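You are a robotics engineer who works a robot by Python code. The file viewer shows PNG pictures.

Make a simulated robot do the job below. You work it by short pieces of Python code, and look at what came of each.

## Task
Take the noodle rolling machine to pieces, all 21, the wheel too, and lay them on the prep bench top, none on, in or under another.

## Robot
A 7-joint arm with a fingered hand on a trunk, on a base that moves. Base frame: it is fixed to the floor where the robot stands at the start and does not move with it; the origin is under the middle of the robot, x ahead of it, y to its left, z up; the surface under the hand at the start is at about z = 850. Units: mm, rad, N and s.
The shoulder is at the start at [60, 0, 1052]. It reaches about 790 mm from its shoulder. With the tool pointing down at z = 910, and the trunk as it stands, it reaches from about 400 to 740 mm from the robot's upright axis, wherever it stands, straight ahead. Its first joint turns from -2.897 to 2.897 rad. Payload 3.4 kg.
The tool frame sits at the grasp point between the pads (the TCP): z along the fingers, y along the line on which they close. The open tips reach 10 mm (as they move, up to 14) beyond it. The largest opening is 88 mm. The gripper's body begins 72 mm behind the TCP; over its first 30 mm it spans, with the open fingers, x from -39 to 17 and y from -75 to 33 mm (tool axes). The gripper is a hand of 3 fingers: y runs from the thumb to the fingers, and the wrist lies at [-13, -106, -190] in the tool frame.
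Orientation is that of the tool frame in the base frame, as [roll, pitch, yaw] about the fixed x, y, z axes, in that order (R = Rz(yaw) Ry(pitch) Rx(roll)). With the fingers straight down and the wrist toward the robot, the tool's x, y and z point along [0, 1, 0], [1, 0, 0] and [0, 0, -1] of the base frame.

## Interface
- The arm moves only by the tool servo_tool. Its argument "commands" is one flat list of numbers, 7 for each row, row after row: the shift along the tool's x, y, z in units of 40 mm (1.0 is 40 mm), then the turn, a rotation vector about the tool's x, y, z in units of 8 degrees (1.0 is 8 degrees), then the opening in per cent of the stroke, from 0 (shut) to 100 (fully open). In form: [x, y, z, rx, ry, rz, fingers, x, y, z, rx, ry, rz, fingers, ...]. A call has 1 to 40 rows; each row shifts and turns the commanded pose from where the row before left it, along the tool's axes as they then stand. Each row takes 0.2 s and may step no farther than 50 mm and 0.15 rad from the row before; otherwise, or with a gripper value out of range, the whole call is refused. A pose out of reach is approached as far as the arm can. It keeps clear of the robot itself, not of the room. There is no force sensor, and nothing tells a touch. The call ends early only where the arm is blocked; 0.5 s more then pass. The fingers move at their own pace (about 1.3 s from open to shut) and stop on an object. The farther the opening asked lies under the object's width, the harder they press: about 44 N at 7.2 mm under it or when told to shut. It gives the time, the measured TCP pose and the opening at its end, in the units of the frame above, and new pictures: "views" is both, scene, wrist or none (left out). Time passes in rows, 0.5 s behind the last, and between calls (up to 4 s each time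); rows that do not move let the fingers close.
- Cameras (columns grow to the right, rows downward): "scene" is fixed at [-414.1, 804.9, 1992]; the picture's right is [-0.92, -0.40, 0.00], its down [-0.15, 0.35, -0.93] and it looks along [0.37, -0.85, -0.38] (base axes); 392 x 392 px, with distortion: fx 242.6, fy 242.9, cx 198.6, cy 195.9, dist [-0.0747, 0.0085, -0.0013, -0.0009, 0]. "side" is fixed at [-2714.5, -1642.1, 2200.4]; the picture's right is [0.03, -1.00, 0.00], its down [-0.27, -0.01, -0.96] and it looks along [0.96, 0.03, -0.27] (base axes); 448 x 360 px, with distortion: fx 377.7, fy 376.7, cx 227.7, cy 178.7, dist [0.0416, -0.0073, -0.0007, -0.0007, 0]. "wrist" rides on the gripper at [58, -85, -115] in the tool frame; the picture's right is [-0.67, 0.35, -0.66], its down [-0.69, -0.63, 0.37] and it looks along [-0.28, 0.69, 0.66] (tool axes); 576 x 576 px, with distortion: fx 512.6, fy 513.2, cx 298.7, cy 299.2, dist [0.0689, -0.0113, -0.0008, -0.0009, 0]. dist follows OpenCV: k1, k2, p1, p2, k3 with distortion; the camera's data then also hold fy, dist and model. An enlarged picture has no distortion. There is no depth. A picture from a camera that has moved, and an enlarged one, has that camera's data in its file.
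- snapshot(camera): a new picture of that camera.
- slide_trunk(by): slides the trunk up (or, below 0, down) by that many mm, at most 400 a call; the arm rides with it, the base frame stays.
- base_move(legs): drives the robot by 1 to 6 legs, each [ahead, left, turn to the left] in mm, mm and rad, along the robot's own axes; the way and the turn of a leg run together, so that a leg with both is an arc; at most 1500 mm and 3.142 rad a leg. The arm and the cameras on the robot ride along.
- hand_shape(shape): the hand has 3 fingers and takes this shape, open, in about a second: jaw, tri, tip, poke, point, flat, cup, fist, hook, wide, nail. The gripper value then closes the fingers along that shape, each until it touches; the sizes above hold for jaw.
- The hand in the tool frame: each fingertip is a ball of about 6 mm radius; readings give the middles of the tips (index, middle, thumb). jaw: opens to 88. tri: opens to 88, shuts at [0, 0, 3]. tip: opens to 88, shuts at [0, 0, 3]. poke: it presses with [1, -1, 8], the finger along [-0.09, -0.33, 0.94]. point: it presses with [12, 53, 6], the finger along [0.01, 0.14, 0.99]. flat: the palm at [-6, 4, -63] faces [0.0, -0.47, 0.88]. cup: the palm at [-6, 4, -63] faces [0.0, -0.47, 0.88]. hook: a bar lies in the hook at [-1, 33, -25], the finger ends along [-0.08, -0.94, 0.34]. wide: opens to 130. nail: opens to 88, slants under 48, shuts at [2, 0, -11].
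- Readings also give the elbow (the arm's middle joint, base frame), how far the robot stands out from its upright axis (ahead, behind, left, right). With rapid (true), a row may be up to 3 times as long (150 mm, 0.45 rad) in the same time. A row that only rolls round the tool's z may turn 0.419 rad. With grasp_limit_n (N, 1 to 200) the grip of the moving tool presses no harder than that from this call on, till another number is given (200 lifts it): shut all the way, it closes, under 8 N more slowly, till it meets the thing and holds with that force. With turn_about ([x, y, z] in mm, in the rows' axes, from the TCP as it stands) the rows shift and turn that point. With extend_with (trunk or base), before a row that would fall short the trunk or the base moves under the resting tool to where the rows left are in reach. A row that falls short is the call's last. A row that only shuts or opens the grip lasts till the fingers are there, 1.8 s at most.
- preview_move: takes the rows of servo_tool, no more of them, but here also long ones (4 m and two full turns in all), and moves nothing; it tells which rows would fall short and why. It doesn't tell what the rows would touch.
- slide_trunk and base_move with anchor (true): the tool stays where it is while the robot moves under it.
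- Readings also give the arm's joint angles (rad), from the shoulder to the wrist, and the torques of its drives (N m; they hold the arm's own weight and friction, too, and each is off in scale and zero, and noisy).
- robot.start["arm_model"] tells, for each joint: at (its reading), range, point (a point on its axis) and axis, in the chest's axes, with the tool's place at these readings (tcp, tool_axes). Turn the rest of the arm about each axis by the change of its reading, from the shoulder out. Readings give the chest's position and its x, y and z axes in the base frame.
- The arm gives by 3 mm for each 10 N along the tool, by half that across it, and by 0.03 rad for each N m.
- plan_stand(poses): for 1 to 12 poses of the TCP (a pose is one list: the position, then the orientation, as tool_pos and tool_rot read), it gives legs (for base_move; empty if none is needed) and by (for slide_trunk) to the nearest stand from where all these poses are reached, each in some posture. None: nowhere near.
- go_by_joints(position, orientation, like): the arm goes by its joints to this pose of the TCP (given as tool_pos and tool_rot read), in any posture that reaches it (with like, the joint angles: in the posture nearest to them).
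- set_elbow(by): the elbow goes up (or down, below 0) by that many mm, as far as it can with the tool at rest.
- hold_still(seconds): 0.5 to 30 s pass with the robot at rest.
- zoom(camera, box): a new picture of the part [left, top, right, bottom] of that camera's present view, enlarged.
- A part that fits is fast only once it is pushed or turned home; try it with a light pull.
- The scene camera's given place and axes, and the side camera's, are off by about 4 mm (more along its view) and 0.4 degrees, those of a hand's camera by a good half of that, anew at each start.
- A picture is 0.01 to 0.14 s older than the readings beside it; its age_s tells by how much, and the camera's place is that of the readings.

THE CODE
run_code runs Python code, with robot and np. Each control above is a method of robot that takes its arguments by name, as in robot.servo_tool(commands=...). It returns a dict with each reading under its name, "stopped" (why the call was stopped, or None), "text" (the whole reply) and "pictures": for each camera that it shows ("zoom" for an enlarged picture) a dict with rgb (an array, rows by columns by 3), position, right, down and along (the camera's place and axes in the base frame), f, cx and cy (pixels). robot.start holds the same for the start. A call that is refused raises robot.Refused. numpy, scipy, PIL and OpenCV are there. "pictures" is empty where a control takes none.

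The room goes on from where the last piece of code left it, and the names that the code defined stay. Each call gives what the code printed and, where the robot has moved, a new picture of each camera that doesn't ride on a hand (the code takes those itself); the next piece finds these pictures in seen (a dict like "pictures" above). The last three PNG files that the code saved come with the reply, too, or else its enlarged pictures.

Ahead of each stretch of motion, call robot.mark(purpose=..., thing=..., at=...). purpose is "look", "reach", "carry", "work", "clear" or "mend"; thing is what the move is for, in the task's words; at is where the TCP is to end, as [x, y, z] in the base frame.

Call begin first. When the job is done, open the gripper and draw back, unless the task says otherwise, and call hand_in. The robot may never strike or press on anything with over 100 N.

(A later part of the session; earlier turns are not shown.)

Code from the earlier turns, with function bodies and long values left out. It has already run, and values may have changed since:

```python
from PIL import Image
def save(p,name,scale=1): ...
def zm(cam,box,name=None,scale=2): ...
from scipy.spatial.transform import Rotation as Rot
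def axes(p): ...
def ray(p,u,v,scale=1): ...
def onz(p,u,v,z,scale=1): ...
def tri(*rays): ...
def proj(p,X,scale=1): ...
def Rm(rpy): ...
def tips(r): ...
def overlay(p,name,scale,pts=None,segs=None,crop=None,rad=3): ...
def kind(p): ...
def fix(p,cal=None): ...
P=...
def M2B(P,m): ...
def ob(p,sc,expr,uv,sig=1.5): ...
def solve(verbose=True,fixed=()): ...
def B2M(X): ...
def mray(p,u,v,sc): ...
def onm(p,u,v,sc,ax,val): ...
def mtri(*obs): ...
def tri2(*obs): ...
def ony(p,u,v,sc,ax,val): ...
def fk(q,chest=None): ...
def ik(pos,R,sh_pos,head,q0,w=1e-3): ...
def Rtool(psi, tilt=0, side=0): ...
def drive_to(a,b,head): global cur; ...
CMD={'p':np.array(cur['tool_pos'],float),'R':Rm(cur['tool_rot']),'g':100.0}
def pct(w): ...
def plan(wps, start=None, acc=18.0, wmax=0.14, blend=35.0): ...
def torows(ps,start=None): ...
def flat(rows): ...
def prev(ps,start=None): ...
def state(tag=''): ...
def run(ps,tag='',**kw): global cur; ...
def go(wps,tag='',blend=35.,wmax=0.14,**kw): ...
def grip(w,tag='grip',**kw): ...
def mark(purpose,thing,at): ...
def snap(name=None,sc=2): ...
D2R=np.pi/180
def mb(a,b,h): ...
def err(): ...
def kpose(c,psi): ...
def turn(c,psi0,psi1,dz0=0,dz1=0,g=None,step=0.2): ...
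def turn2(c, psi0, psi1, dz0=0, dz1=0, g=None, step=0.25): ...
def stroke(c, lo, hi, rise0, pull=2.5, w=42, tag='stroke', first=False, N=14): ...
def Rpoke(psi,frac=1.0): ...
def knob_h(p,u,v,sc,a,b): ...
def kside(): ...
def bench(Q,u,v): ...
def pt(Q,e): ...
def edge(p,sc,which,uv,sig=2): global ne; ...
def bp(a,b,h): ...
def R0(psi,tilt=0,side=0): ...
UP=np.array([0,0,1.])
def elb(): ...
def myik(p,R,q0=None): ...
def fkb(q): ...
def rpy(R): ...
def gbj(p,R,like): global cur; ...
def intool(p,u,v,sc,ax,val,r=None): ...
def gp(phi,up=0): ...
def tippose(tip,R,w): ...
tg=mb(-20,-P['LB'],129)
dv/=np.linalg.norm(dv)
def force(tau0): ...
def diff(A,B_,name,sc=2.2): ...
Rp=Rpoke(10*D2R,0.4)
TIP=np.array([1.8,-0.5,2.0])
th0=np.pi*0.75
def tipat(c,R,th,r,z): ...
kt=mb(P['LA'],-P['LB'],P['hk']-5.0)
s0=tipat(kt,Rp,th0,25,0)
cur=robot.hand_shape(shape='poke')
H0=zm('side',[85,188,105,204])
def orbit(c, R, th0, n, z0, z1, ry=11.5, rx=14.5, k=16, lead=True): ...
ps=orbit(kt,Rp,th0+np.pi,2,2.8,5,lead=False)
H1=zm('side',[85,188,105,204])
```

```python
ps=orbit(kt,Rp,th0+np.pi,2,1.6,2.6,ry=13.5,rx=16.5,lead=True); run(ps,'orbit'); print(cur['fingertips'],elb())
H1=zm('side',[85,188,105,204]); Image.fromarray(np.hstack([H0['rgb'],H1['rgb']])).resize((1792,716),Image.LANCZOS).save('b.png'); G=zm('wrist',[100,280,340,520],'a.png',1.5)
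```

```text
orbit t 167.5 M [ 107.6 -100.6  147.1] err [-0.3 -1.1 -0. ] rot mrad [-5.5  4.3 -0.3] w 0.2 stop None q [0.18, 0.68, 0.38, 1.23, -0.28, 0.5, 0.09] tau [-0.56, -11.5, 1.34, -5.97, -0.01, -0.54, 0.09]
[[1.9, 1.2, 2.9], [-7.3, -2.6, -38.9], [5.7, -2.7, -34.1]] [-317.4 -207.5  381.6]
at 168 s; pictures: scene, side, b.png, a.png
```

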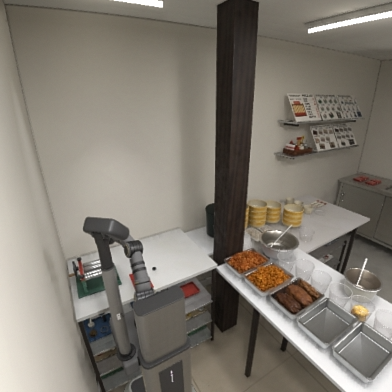

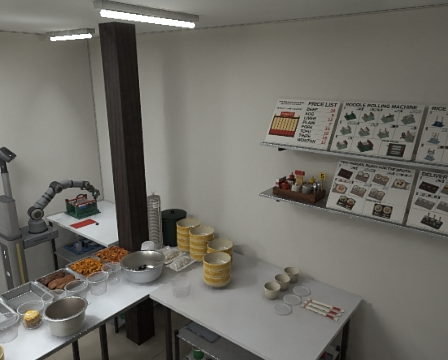

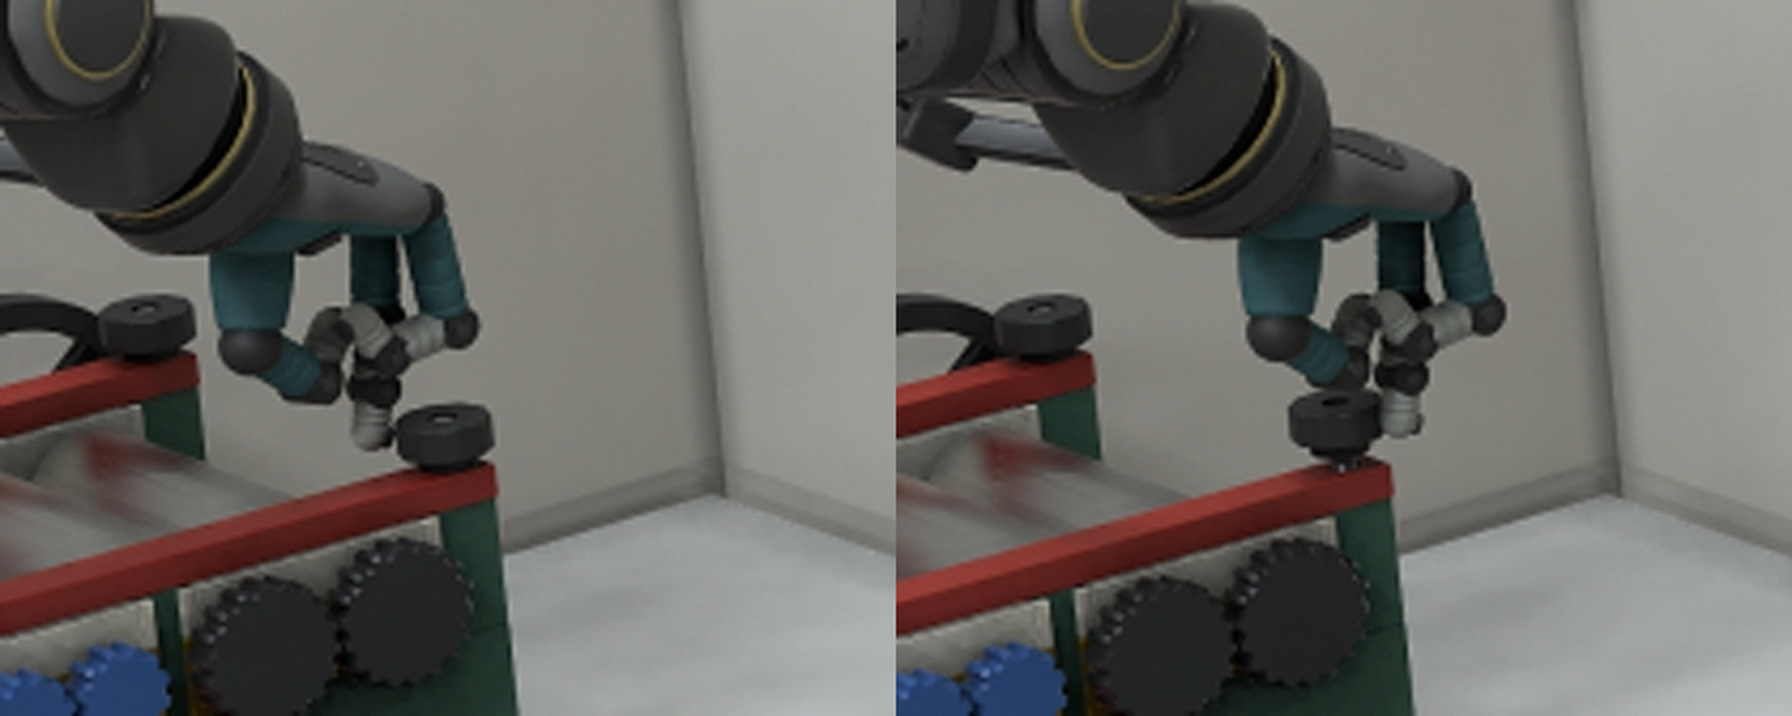

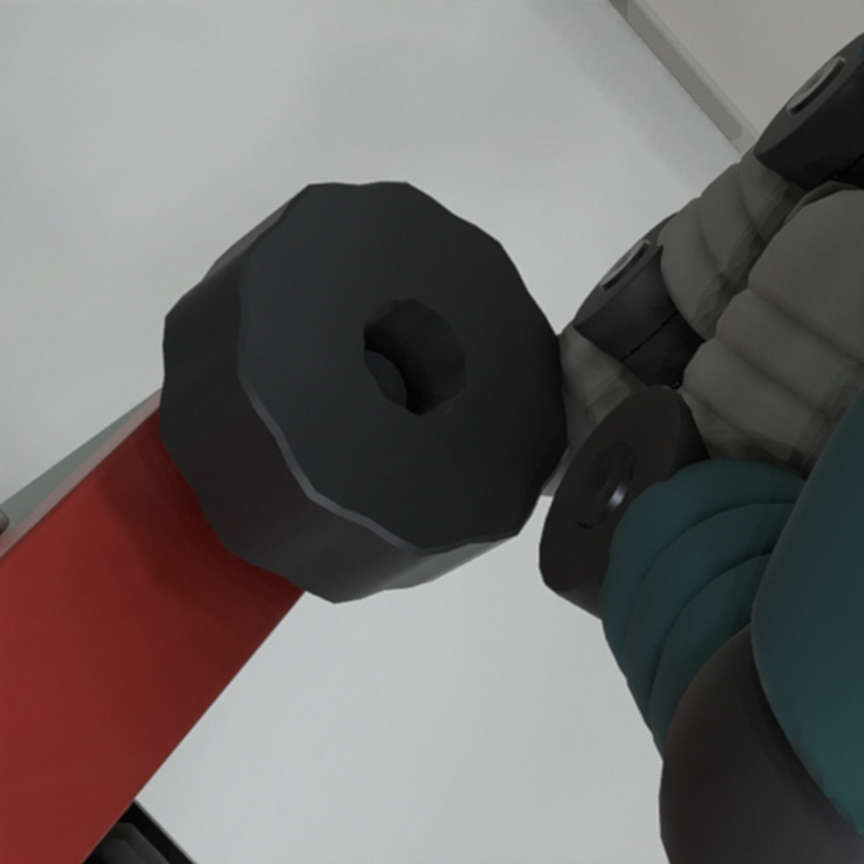

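```python
def rollknob(a,b,psi,frac,n,th0=225*D2R,name='knob',ry=13.8,rx=16.0):
    global kt,Rp
    out=CMD['p']+CMD['R']@TIP-kt; out[2]=0; out/=np.linalg.norm(out)
    kt2=mb(a,b,P['hk']-5.0); Rp2=Rpoke(psi*D2R,frac); s0=tipat(kt2,Rp2,th0,25,-1.2)
    mark('reach',name,s0)
    ps=plan([(CMD['p']+out*7+UP*6,None,None,12),(CMD['p']+out*8+UP*35,None,None,30),(s0+UP*38,Rp2,None,45),(s0+UP*10,Rp2,None,20),(s0,Rp2,None,10)],blend=20)
    po=orbit(kt2,Rp2,th0,n,-1.2,2.3,ry=ry,rx=rx)
    print(prev(ps+po[:20]))
    return kt2,Rp2,ps,po
kt2,Rp2,ps,po=rollknob(P['LA'],P['LB'],25,0.45,5.3,name='back left knob')
run(ps,'to'); kt,Rp=kt2,Rp2; print(elb(),cur['fingertips'])
H0=zm('side',[72,184,92,200]); 
K8=snap(); overlay(fix(K8),'a.png',1.5,[mb(P['LA'],P['LB'],P['hk'])],[[mb(-100,P['LB']-P['wb'],P['hb1']),mb(107.8,P['LB']-P['wb'],P['hb1'])]]); save(H0,'b.png',2)
zm('scene',[66,250,96,280],'c.png',2.2);
```

```text
every row is in reach
fingertips at the last pose, as now bent (base frame): [[853.0, -99.0, 996.0], [841.0, -107.0, 1037.0], [844.0, -95.0, 1032.0]]
to t 170.3 M [ 80.6  65.9 143.5] err [ 0.  -0.5  0.2] rot mrad [-2.8  0.9  1.1] w 0.2 stop None q [-0.1, 0.77, 0.41, 1.11, -0.33, 0.51, 0.11] tau [0.39, -12.84, 1.48, -5.5, 0.01, -0.63, 0.06]
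[-305.5 -152.4  362.7] [[1.9, 1.2, 2.9], [-7.3, -2.6, -38.9], [5.7, -2.7, -34.1]]
at 170 s; pictures: scene, side, a.png, b.png, c.png
```

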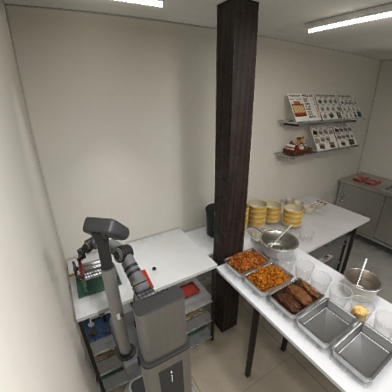

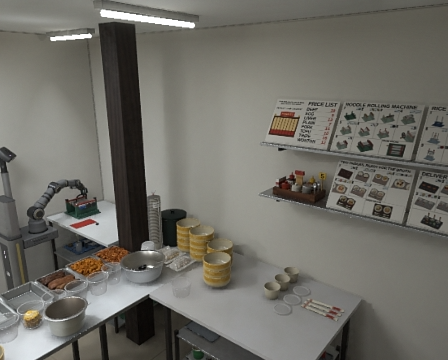

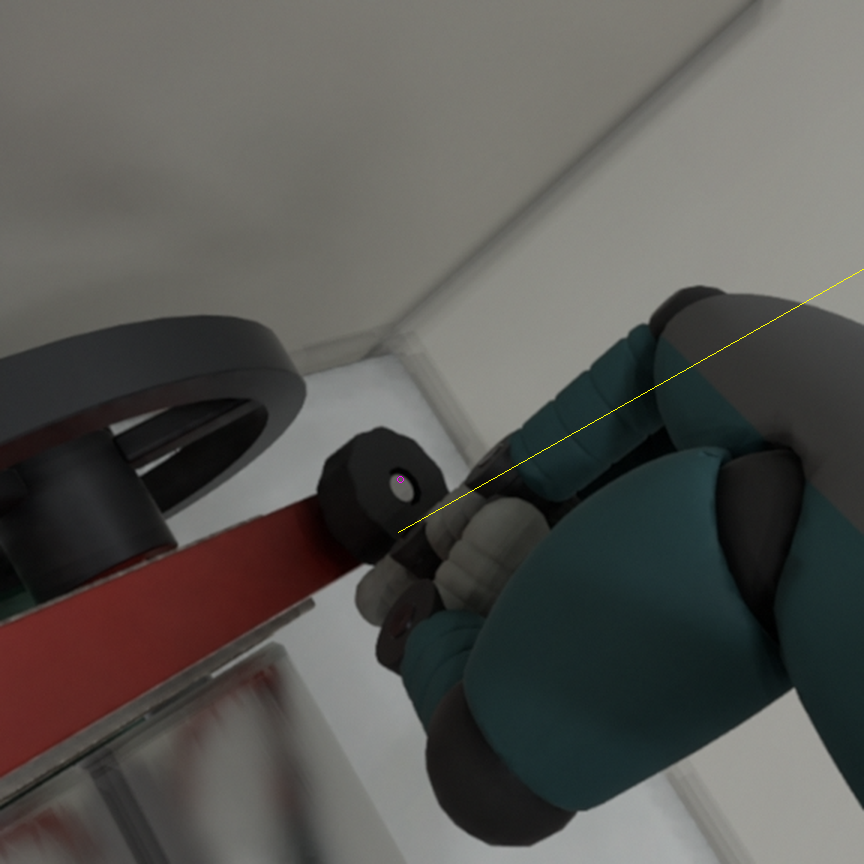

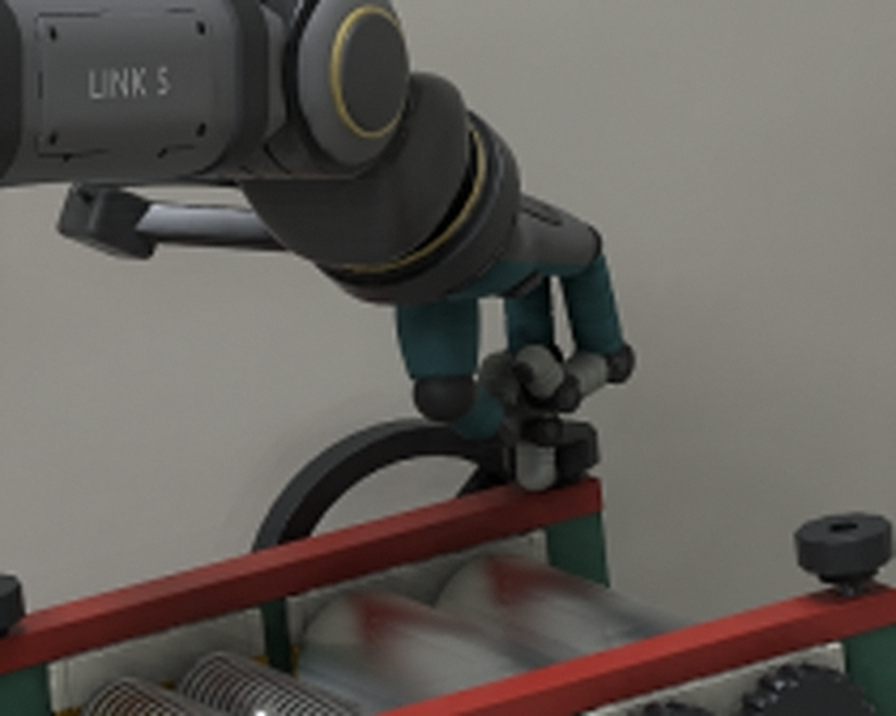

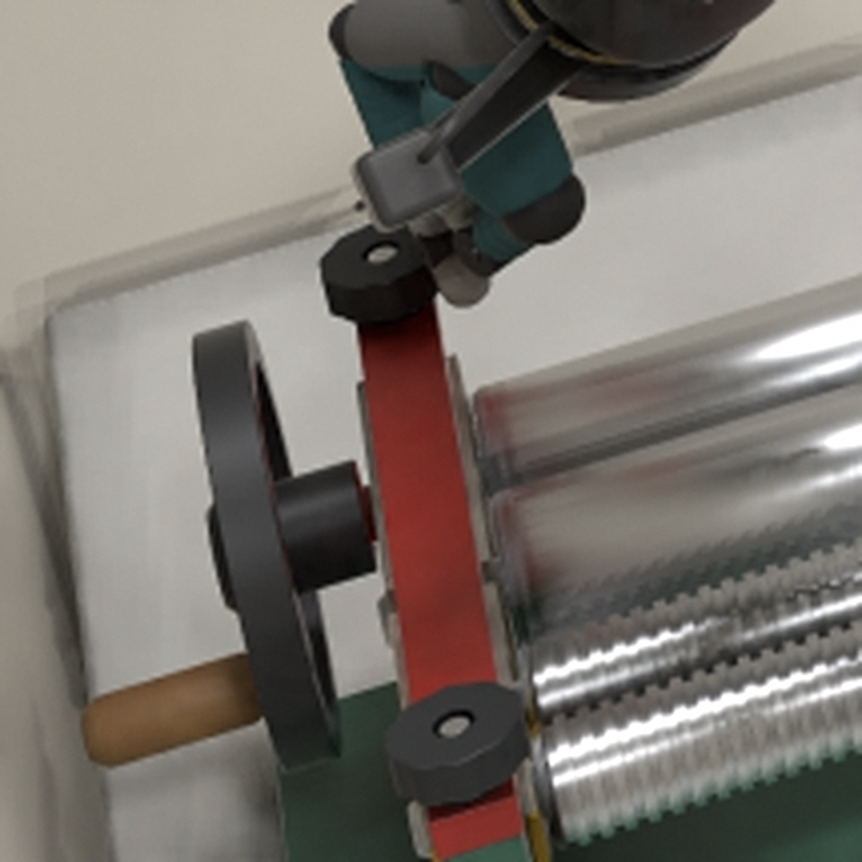

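```python
mark('work','back left knob',po[-1][0])
po=orbit(kt,Rp,225*D2R,5.375,-1.2,2.3,ry=13.8,rx=16.0)
run(po,'orbit'); print(cur['fingertips'],elb())
H1=zm('side',[72,184,92,200]); Image.fromarray(np.hstack([H0['rgb'],H1['rgb']])).resize((1792,716),Image.LANCZOS).save('b.png'); G=zm('wrist',[100,280,340,520],'a.png',1.5)
```

```text
orbit t 189.5 M [113.1  81.3 148.4] err [ 0.6 -2.   1.6] rot mrad [-2.8  0.9  1.1] w 0.2 stop None q [-0.17, 0.98, 0.43, 0.74, -0.37, 0.67, 0.08] tau [-1.27, -14.38, 1.92, -4.99, 0.22, -0.51, 0.13]
[[1.8, 1.9, 3.0], [-7.3, -2.6, -38.9], [5.7, -2.7, -34.1]] [-281.1 -131.4  315.3]
at 189 s; pictures: scene, side, b.png, a.png
```

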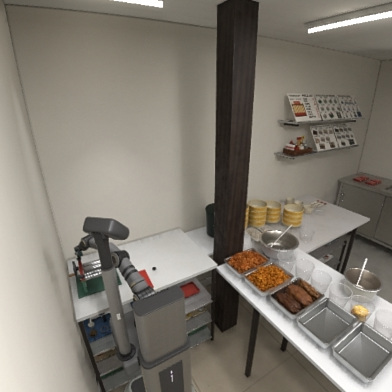

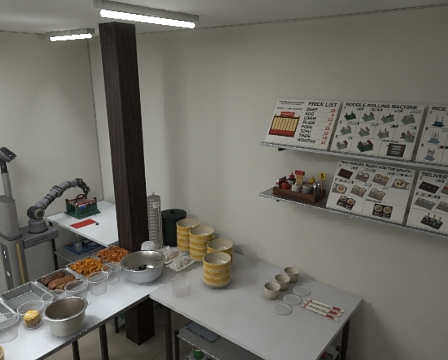

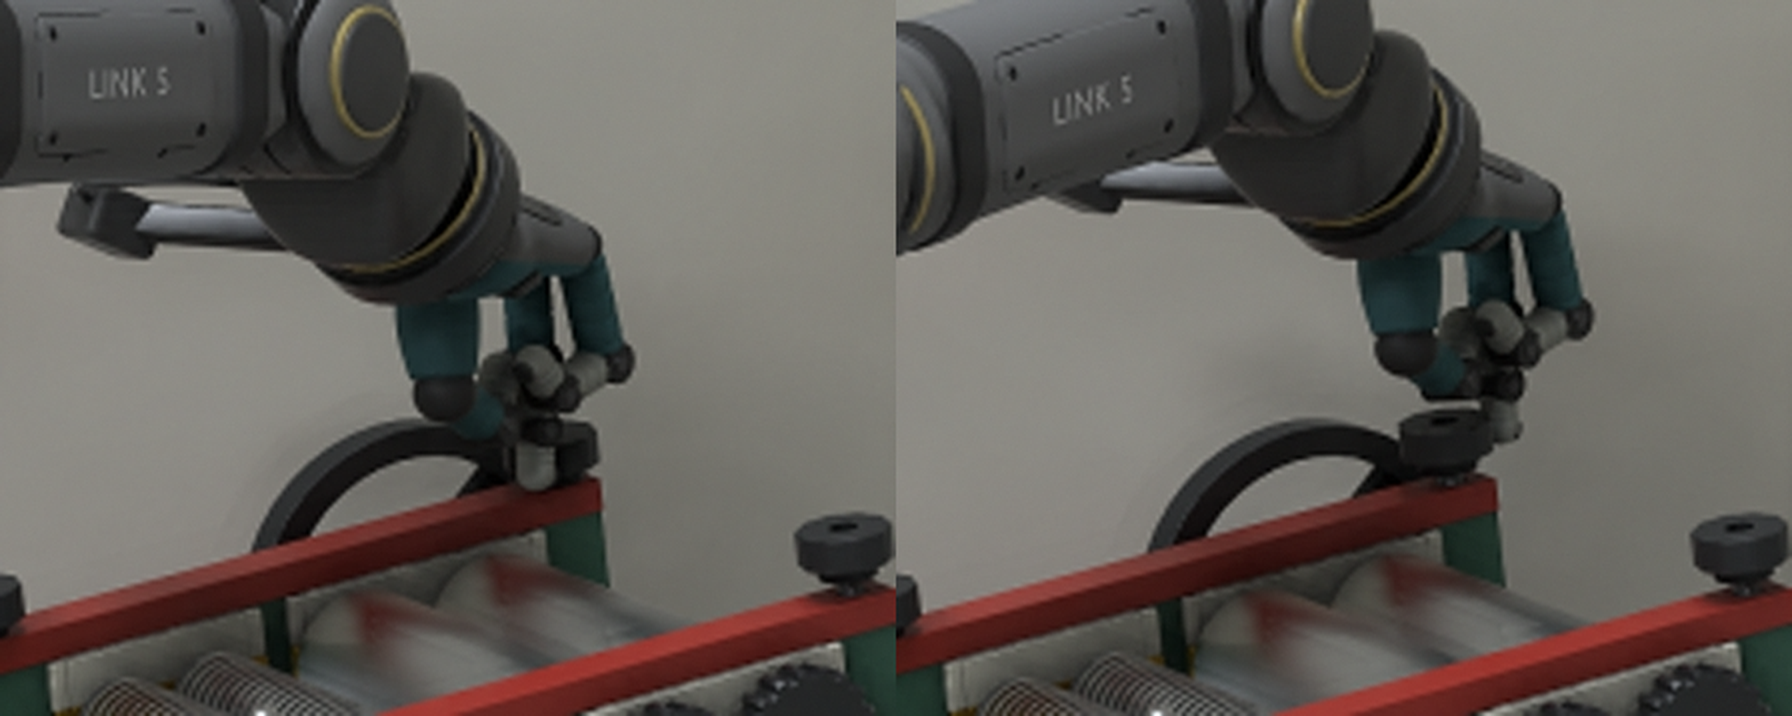

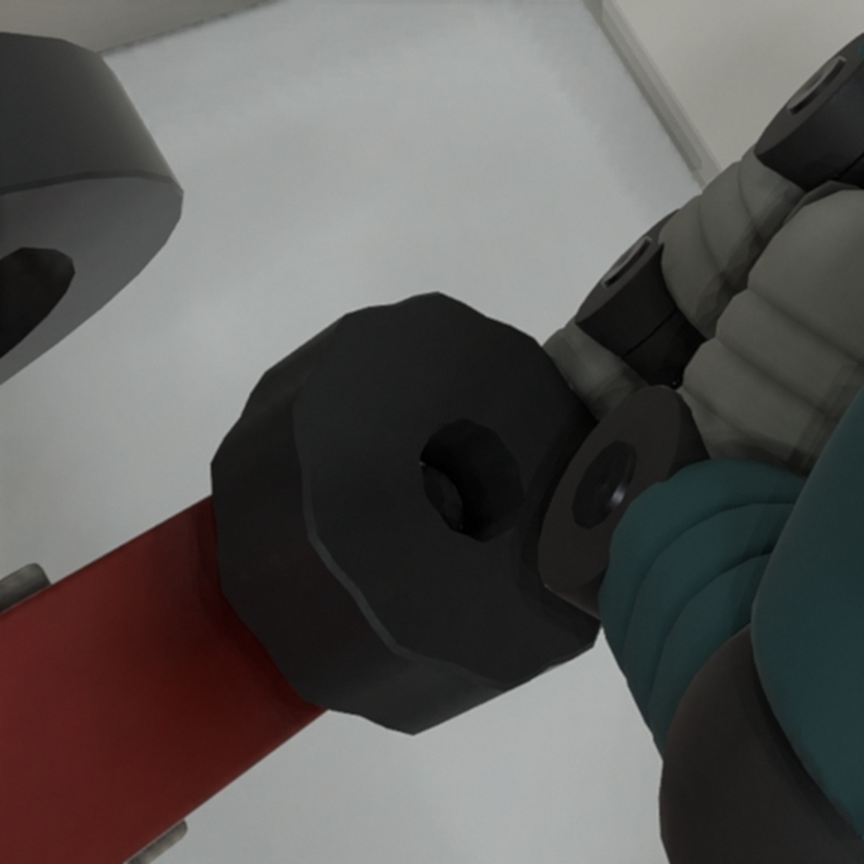

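```python
run(orbit(kt,Rp,0,1,2.0,2.0,ry=13.8,rx=16.0,lead=False),'orbit')
G=zm('wrist',[100,280,340,520],'a.png',1.2); H1=zm('side',[72,184,92,200])
kt2,Rp2,ps,po=rollknob(-P['LA'],P['LB'],35,0.4,6,name='front left knob')
run(ps,'to'); kt,Rp=kt2,Rp2; print(elb(),cur['fingertips'])
H2=zm('side',[72,184,92,200]); Image.fromarray(np.hstack([H1['rgb'],H2['rgb']])).resize((1792,716),Image.LANCZOS).save('b.png')
K9=snap(); overlay(fix(K9),'c.png',1.5,[mb(-P['LA'],P['LB'],P['hk'])])
```

```text
orbit t 193.3 M [113.7  81.5 146.3] err [ 1.2 -1.8 -0.2] rot mrad [-2.8  0.9  1.1] w 0.2 stop None q [-0.17, 0.98, 0.43, 0.74, -0.37, 0.67, 0.08] tau [-0.71, -13.49, 1.55, -5.76, 0.09, -0.38, 0.04]
every row is in reach
fingertips at the last pose, as now bent (base frame): [[699.0, 20.0, 996.0], [689.0, 10.0, 1037.0], [690.0, 22.0, 1032.0]]
to t 196.2 M [-115.8   65.   143.7] err [-2.1 -1.7  0.4] rot mrad [-0.9  2.  -0.8] w 0.2 stop None q [0.23, 0.13, 0.74, 2.04, 0.06, 0.24, -0.15] tau [-0.59, -5.07, 0.42, -5.38, -0.02, -0.59, 0.08]
[-444.1 -180.4  452.7] [[1.3, 1.4, 3.2], [-7.3, -2.6, -38.9], [5.7, -2.7, -34.1]]
at 196 s; pictures: scene, side, a.png, b.png, c.png
```

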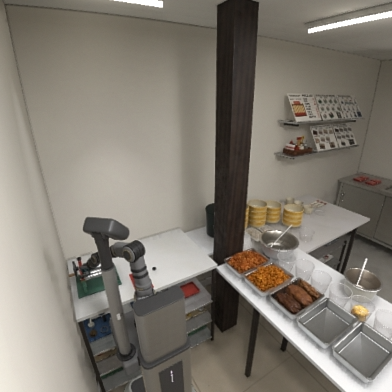

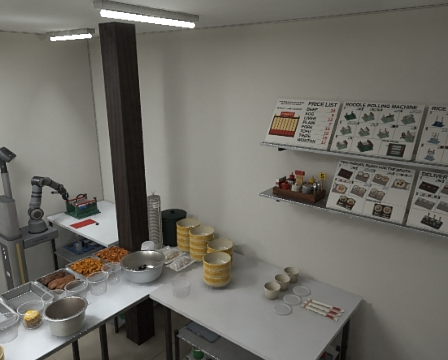

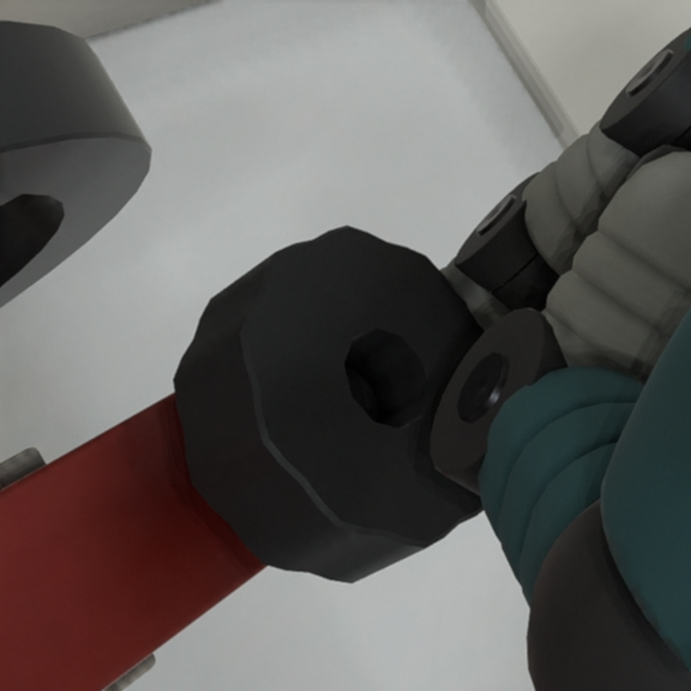

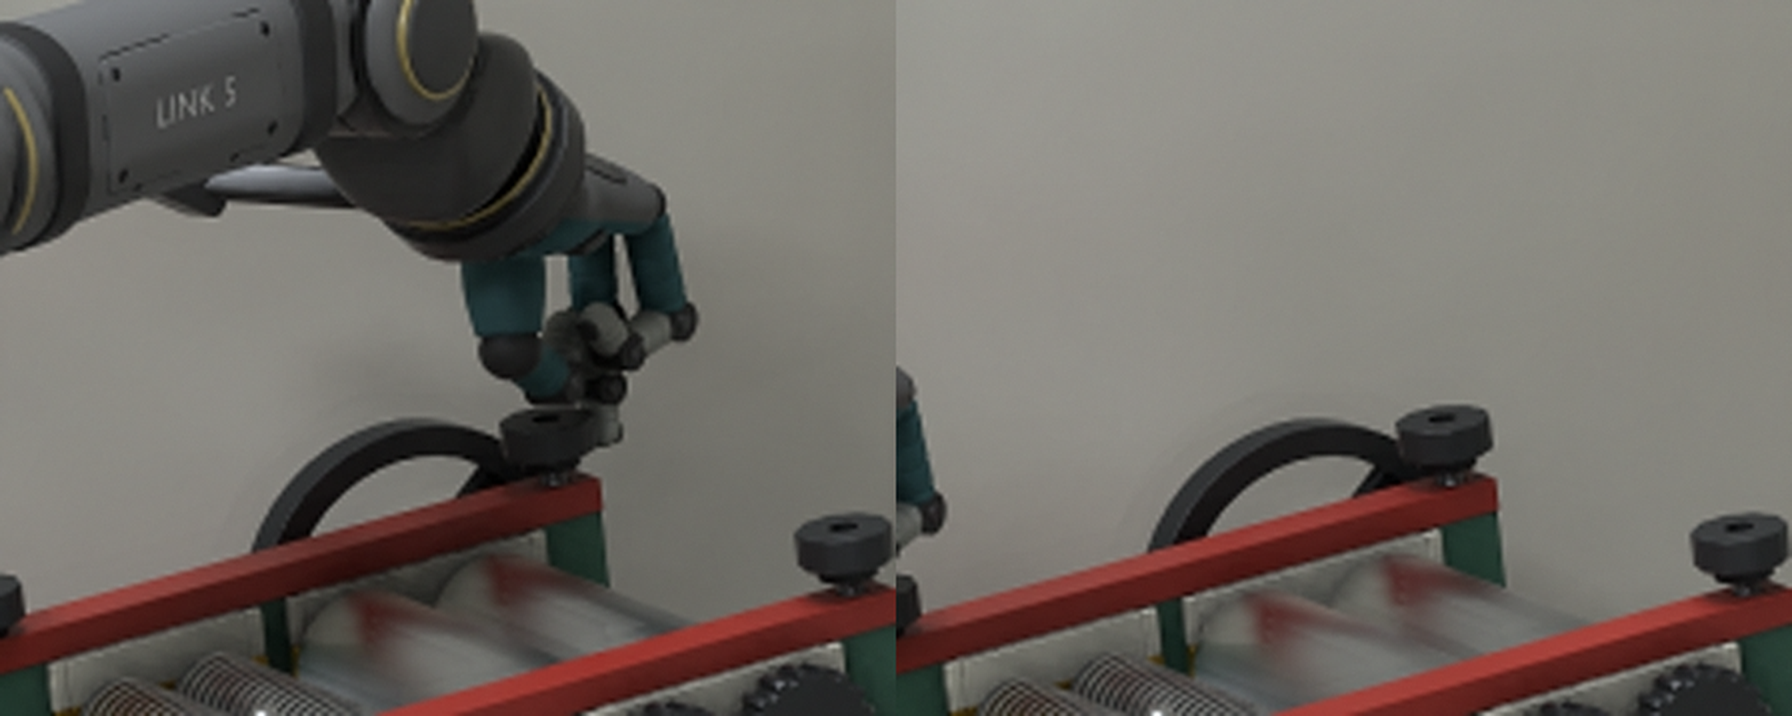

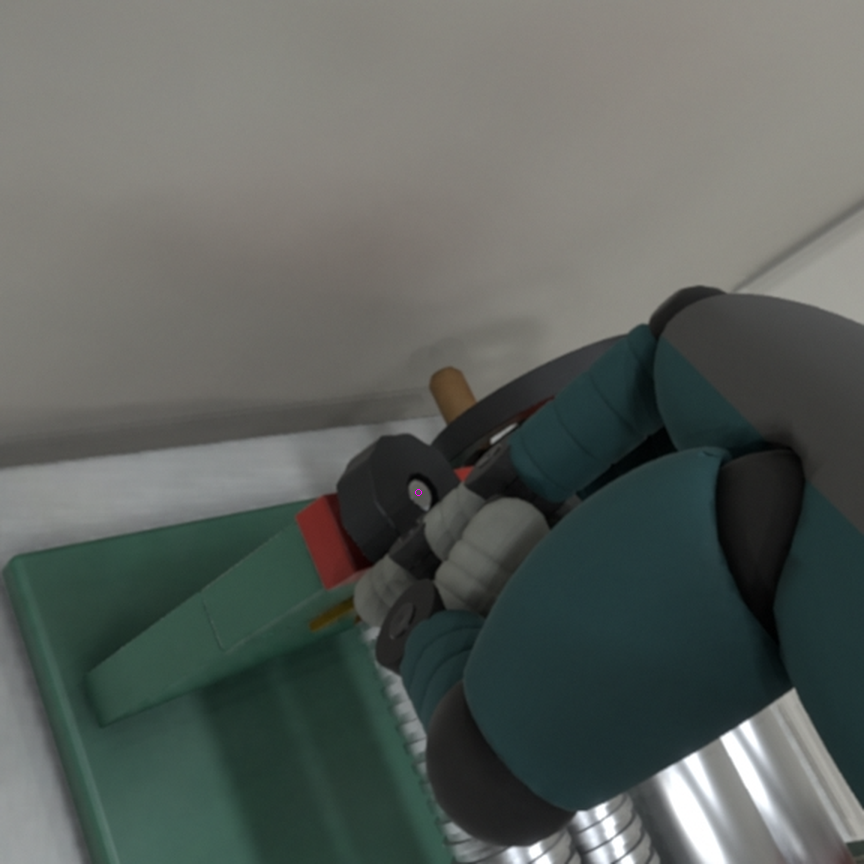

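```python
po=orbit(kt,Rp,225*D2R,5.375,-1.2,2.3,ry=13.8,rx=16.0)
mark('work','front left knob',po[-1][0])
run(po,'orbit'); print(cur['fingertips'],elb())
H1=zm('side',[56,190,76,206],'b.png',2); G=zm('wrist',[100,280,340,520],'a.png',1.5)
```

```text
orbit t 215.2 M [-80.8  82.6 148.4] err [ 0.7 -0.7  1.6] rot mrad [ 1.4 -1.3  0.1] w 0.2 stop None q [-0.07, 0.24, 0.45, 1.87, 0.02, 0.28, -0.11] tau [-0.97, -7.21, 0.85, -5.34, 0.02, -0.32, 0.1]
[[2.7, 0.8, 3.1], [-7.3, -2.6, -38.9], [5.6, -2.1, -34.2]] [-417.  -166.6  441.5]
at 215 s; pictures: scene, side, b.png, a.png
```

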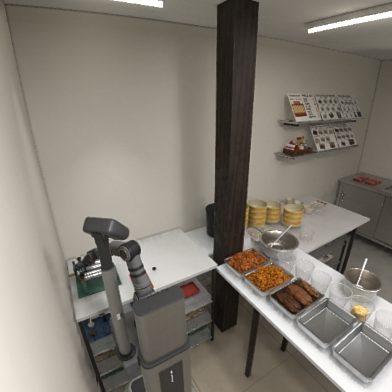

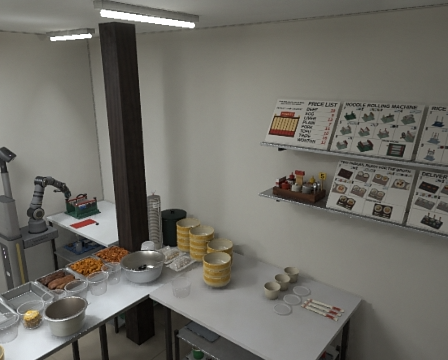

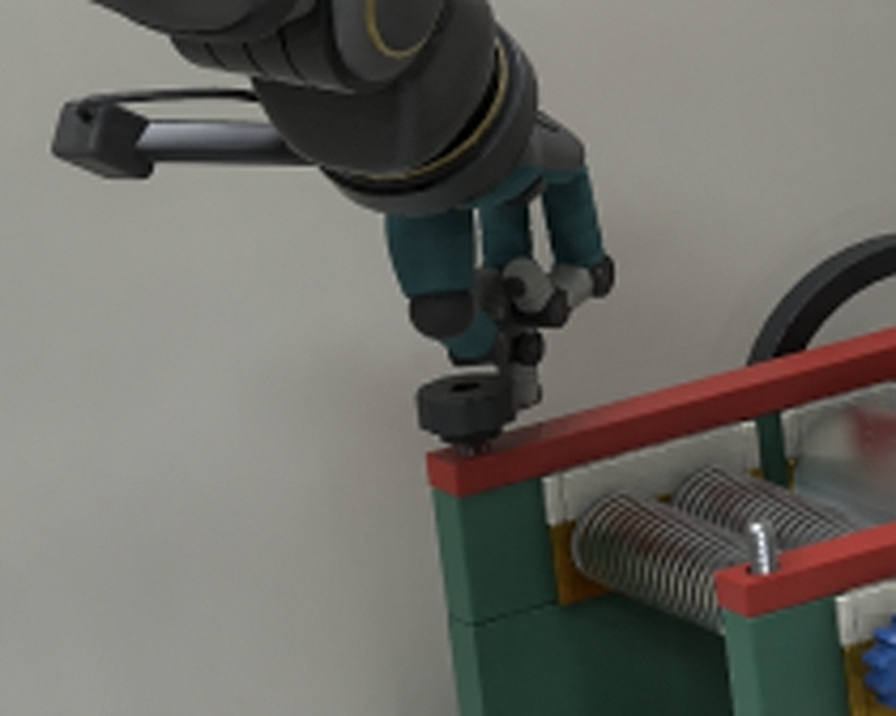

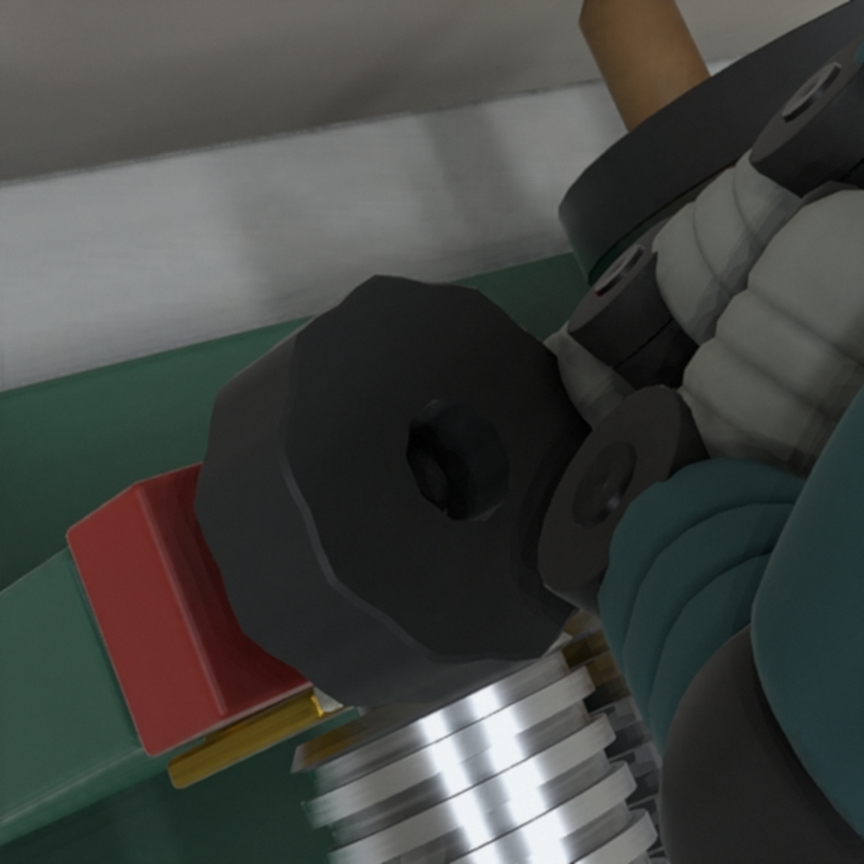

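```python
run(orbit(kt,Rp,0,1,2.0,2.0,ry=13.8,rx=16.0,lead=False),'orbit')
KOFF=np.array([-1.0,0.6,3.0])
kc=mb(-P['LA'],P['LB'],P['hk']-5.5+5.2); p,R=kpose(kc,35*D2R)
mark('reach','front left knob',p)
out=mb(1,0,0)-mb(0,0,0)
go([(CMD['p']+out*6+UP*6,None,None,12),(CMD['p']+out*4+UP*24,None,None,25),(p+UP*32,R,None,25)],'up',blend=10)
cur=robot.hand_shape(shape='jaw'); CMD['g']=100.
go([(p+UP*14,R,52,9),(p,R,44,8)],'down')
def takeknob(kc,psi,name,dest,dpsi,via):
    grip(0,grasp_limit_n=14); mark('carry',name,dest)
    p1,R1=kpose(kc+UP*12,(psi+12)*D2R); 
    go([(p1,R1,None,7),(p1+UP*16,R1,None,16)],'lift')
    assert cur['width']>14,'knob not held'
    Rd=R0(dpsi)
    go([(CMD['p']+UP*12,None,None,30),via,(dest+UP*90,Rd,None,47),(dest+UP*14,Rd,None,30),(dest,Rd,None,8)],'place',blend=50)
    assert cur['width']>14,'knob lost'
    mark('clear',name,dest+UP*40); grip(42,'open')
takeknob(kc,35,'front left knob',bp(-75,-425,13.8),-25,(bp(-85,-170,200),R0(5),None,47))
snap('a.png',1.2); zm('side',[62,185,122,233],'b.png',2.2); print(elb())
```

```text
orbit t 219.1 M [-81.4  82.5 148.6] err [ 0.2 -0.8  2.1] rot mrad [ 1.4 -1.3  0.1] w 0.2 stop None q [-0.1, 0.24, 0.42, 1.87, 0.04, 0.28, -0.13] tau [-0.37, -7.2, 0.92, -5.62, 0.12, -0.35, 0.05]
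up t 220.5 M [-97.7  86.5 183.3] err [0.7 0.3 1. ] rot mrad [-4.4 -2.4  1.6] w 0.2 stop None q [-0.14, 0.21, 0.44, 1.72, -0.12, 0.58, 0.04] tau [-0.6, -7.2, 0.36, -5.96, -0.07, -0.41, 0.08]
down t 223.2 M [-98.5  86.  150.8] err [-0.1 -0.2  0.5] rot mrad [-5.6 -0.7  1.6] w 38.3 stop None q [-0.15, 0.25, 0.42, 1.78, -0.16, 0.49, 0.06] tau [0.34, -8.05, 0.75, -5.85, 0.09, -0.4, 0.02]
grip t 224.7 M [-98.3  86.4 151.1] err [0.1 0.2 0.8] rot mrad [-4.4 -2.4  1.6] w 19.1 stop None q [-0.15, 0.25, 0.42, 1.78, -0.16, 0.49, 0.06] tau [0.22, -8.08, 0.48, -5.28, -0.09, -0.31, 0.05]
lift t 226.2 M [-98.1  86.2 178.6] err [0.3 0.2 0.3] rot mrad [-4.7  0.3  2.2] w 17.3 stop None q [0.02, 0.26, 0.57, 1.7, 0.06, 0.61, -0.34] tau [-0.41, -7.15, 0.76, -5.95, 0.05, -0.38, 0.1]
place t 230.4 M [ -75.9 -426.7   11.8] err [-0.9 -1.7  2. ] rot mrad [0.2 0.5 4.8] w 18.6 stop None q [0.68, 0.5, 0.12, 1.91, 0.25, 0.1, -0.37] tau [0.29, -9.33, 0.73, -4.89, 0.01, -0.51, 0.03]
open t 232.6 M [ -73.2 -425.6   11.5] err [ 1.8 -0.6  1.7] rot mrad [0.2 0.5 4.8] w 42.1 stop None q [0.68, 0.5, 0.12, 1.91, 0.25, 0.09, -0.37] tau [0.31, -9.93, 0.66, -4.3, 0.0, -0.49, 0.05]
[-381.  -285.9  412.8]
at 233 s; pictures: scene, side, a.png, b.png
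```

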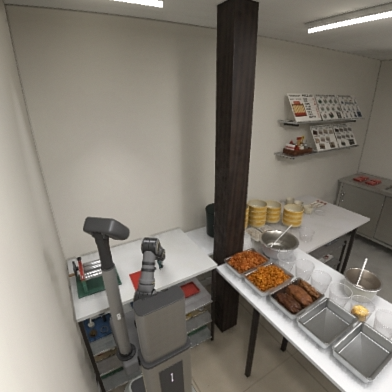

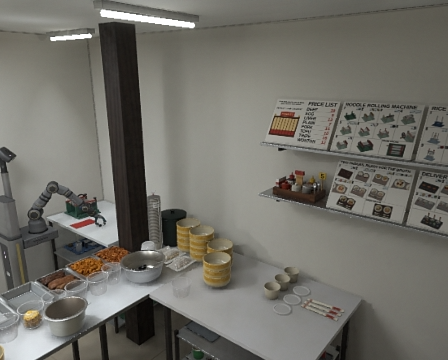

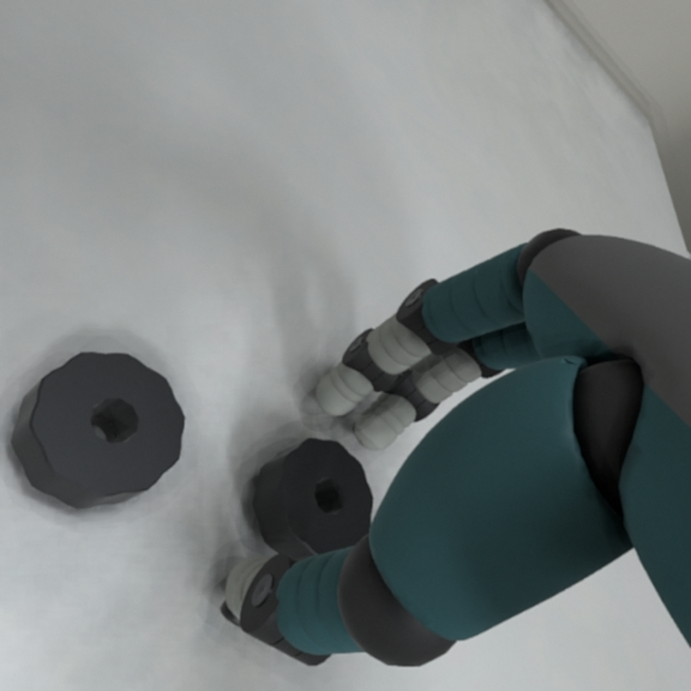

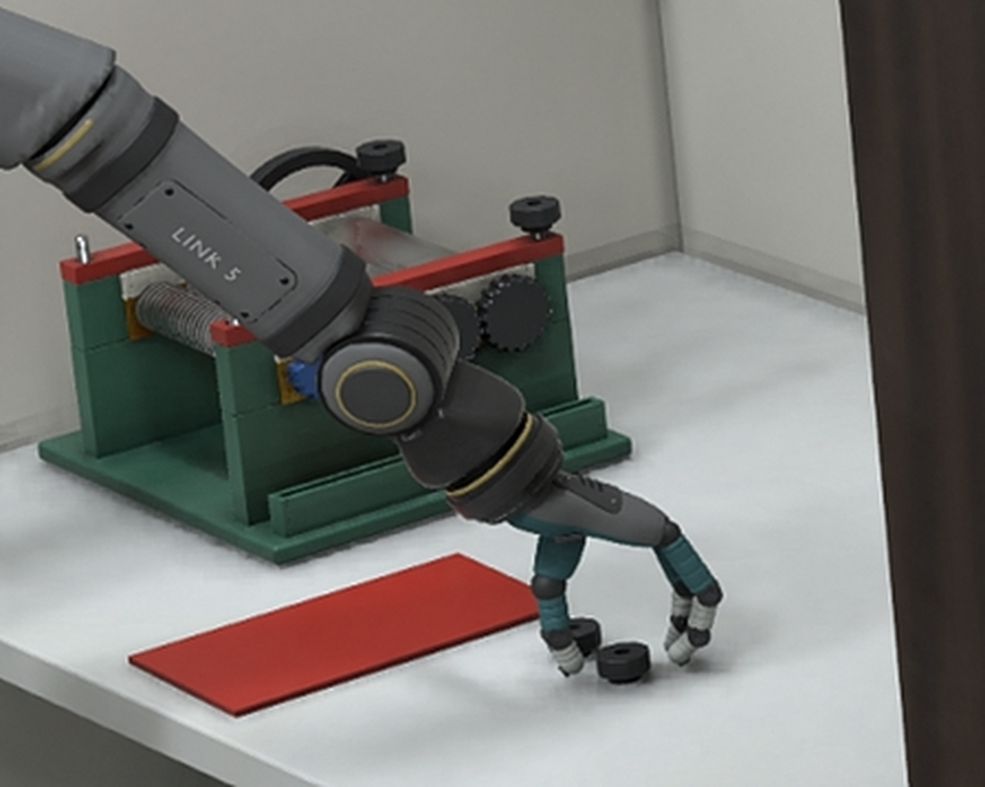

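```python
def reachknob(a,b,psi,name,via,tilt=0,dry=False):
    kc=mb(a,b,P['hk']-5.5+5.2); R=Rtool(psi*D2R,tilt*D2R); p=kc-R@KOFF
    ps=plan([(CMD['p']+UP*50,None,None,40),via,(p+UP*38,R,46,47),(p+UP*12,R,46,20),(p,R,46,9)],blend=50)
    t=prev(ps); print(len(ps),t)
    if dry or not t.startswith('every'): return None
    mark('reach',name,p); run(ps,'reach'); return kc
kc=reachknob(P['LA'],P['LB'],24,'back left knob',(bp(-20,-230,200),R0(0),None,47),tilt=-4)
if kc is not None:
    G=zm('wrist',[160,260,400,500],'a.png',1.2); print(cur['text'])
```

```text
18 every row is in reach
fingertips at the last pose, as now bent (base frame): [[878.0, -83.0, 1003.0], [874.0, -98.0, 1004.0], [823.0, -75.0, 1001.0]]
reach t 237.8 M [ 96.   86.5 151.3] err [-0.2  0.1  1.1] rot mrad [-2.6  3.4  0.6] w 45.4 stop None q [-0.28, 0.97, 0.27, 0.68, -0.27, 0.8, 0.08] tau [-0.32, -14.29, 0.69, -5.68, -0.08, -0.57, 0.1]
time_s: 237.8
tool_pos: [850.3, -81.1, 1005.3]
tool_rot: [3.076, 0.001, 1.334]
width: 45.4
shape: jaw
fingertips: [[4.9, 29.8, 4.0], [-9.9, 28.9, 2.8], [0.6, -29.2, 1.5]]
joint angles: [-0.278, 0.97, 0.267, 0.677, -0.272, 0.803, 0.08]
joint torques: [-0.32, -14.29, 0.69, -5.68, -0.08, -0.57, 0.1]
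elbow: [426.5, -5.8, 1171.0]
joints allow a turn about the tool's z of: [0.524, -0.349]
trunk travel left (down, up): [-525.0, 65.0]
robot x, y, heading: [154.9, 101.3, -0.62]
stands out: [729.0, 271.0, 289.0, 281.0]
chest position: [154.8, 103.2, 1052.4]
chest axes: [[0.8119, -0.5838, -0.0001], [0.5838, 0.8119, -0.0009], [0.0006, 0.0007, 1.0]]
at 238 s; pictures: scene, side, a.png
```

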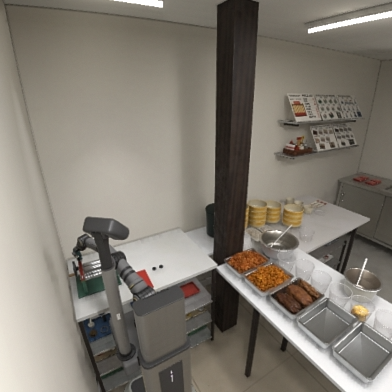

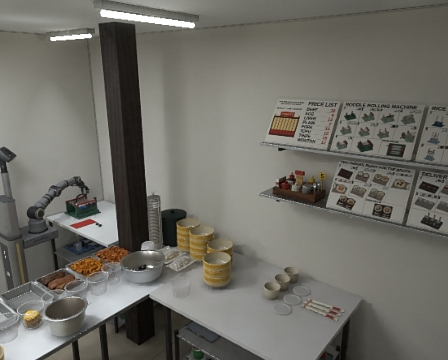

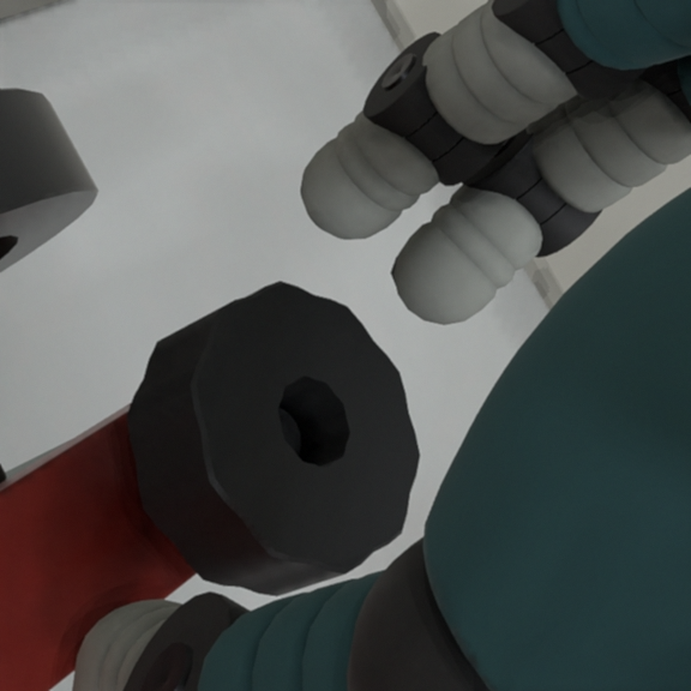

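```python
def takeknob(name,dest,dpsi,via):
    grip(0,grasp_limit_n=14); mark('carry',name,dest)
    R1=CMD['R']@Rot.from_euler('z',-6*D2R).as_matrix(); p=CMD['p']
    go([(p+UP*12,R1,None,7),(p+UP*26,R1,None,16)],'lift')
    assert cur['width']>14,'knob not held'
    Rd=R0(dpsi)
    go([via,(dest+UP*90,Rd,None,47),(dest+UP*14,Rd,None,30),(dest,Rd,None,8)],'place',blend=50)
    assert cur['width']>14,'knob lost'
    mark('clear',name,dest+UP*40); grip(42,'open')
takeknob('back left knob',bp(-75,-475,13.3),-25,(bp(0,-200,205),R0(0),None,47))
snap('a.png',1.0)
kc=reachknob(P['LA'],-P['LB'],8,'back right knob',(bp(10,-250,200),R0(-5),None,47))
G=zm('wrist',[160,260,400,500],'b.png',1.0)
takeknob('back right knob',bp(-75,-525,13.3),-30,(bp(40,-220,185),R0(-5),None,47))
snap('c.png',1.0); print(elb())
```

```text
grip t 239.5 M [ 95.9  86.6 151.5] err [-0.2  0.2  1.3] rot mrad [-2.6  3.4  0.6] w 17.5 stop None q [-0.28, 0.97, 0.27, 0.68, -0.27, 0.8, 0.08] tau [0.05, -13.97, 0.88, -5.18, 0.03, -0.41, 0.06]
lift t 240.9 M [ 95.3  85.9 176.9] err [-0.9 -0.4  0.7] rot mrad [-1.4 -1.   0.1] w 17.4 stop None q [-0.26, 1.02, 0.34, 0.52, -0.24, 0.92, -0.08] tau [-0.34, -13.62, 0.84, -5.81, 0.01, -0.45, 0.05]
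place t 245.3 M [ -74.5 -476.7   11.3] err [ 0.5 -1.7  2. ] rot mrad [-3.4  2.2  2.8] w 16.5 stop None q [0.82, 0.59, 0.17, 1.77, 0.32, 0.16, -0.54] tau [0.19, -9.19, 0.89, -4.06, 0.04, -0.34, 0.01]
open t 247.4 M [ -74.6 -475.3    9.5] err [ 0.4 -0.3  0.2] rot mrad [-3.4  2.2  2.8] w 41.0 stop None q [0.82, 0.59, 0.17, 1.77, 0.32, 0.16, -0.54] tau [-0.6, -11.04, 0.5, -4.58, 0.04, -0.48, 0.09]
16 every row is in reach
fingertips at the last pose, as now bent (base frame): [[772.0, -226.0, 1001.0], [765.0, -239.0, 1002.0], [722.0, -204.0, 1002.0]]
reach t 251.4 M [ 97.2 -84.9 151.3] err [ 0.6 -0.   1. ] rot mrad [ 1.8  1.9 -0.1] w 45.5 stop None q [-0.03, 0.72, 0.16, 1.07, -0.17, 0.72, 0.1] tau [-0.15, -12.58, 0.61, -5.86, -0.03, -0.44, 0.07]
grip t 253.1 M [ 96.9 -84.6 151.2] err [0.4 0.3 0.9] rot mrad [1.8 1.9 0.9] w 17.5 stop None q [-0.03, 0.71, 0.17, 1.08, -0.17, 0.72, 0.1] tau [1.41, -12.64, -0.44, -5.24, -0.38, -0.08, -0.03]
lift t 254.5 M [ 97.7 -84.4 178.1] err [1.1 0.5 1.8] rot mrad [-0.1  0.6  0.1] w 17.5 stop None q [0.03, 0.72, 0.24, 0.99, -0.13, 0.81, -0.05] tau [-0.42, -12.07, 0.77, -6.12, 0.03, -0.4, 0.06]
place t 258.9 M [ -74.1 -526.7   10.9] err [ 0.9 -1.7  1.6] rot mrad [-1.2 -0.   5.1] w 17.4 stop None q [0.85, 0.68, 0.13, 1.62, 0.24, 0.22, -0.45] tau [-1.04, -10.04, 0.7, -4.01, 0.06, -0.28, 0.09]
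open t 260.2 M [ -74.7 -525.4    9.8] err [ 0.3 -0.4  0.5] rot mrad [-0.1  1.9  5.1] w 41.3 stop None q [0.85, 0.68, 0.13, 1.62, 0.24, 0.22, -0.45] tau [-0.06, -11.6, 0.62, -4.94, 0.05, -0.41, 0.06]
[-373.  -328.7  380.7]
at 260 s; pictures: scene, side, a.png, b.png, c.png
```

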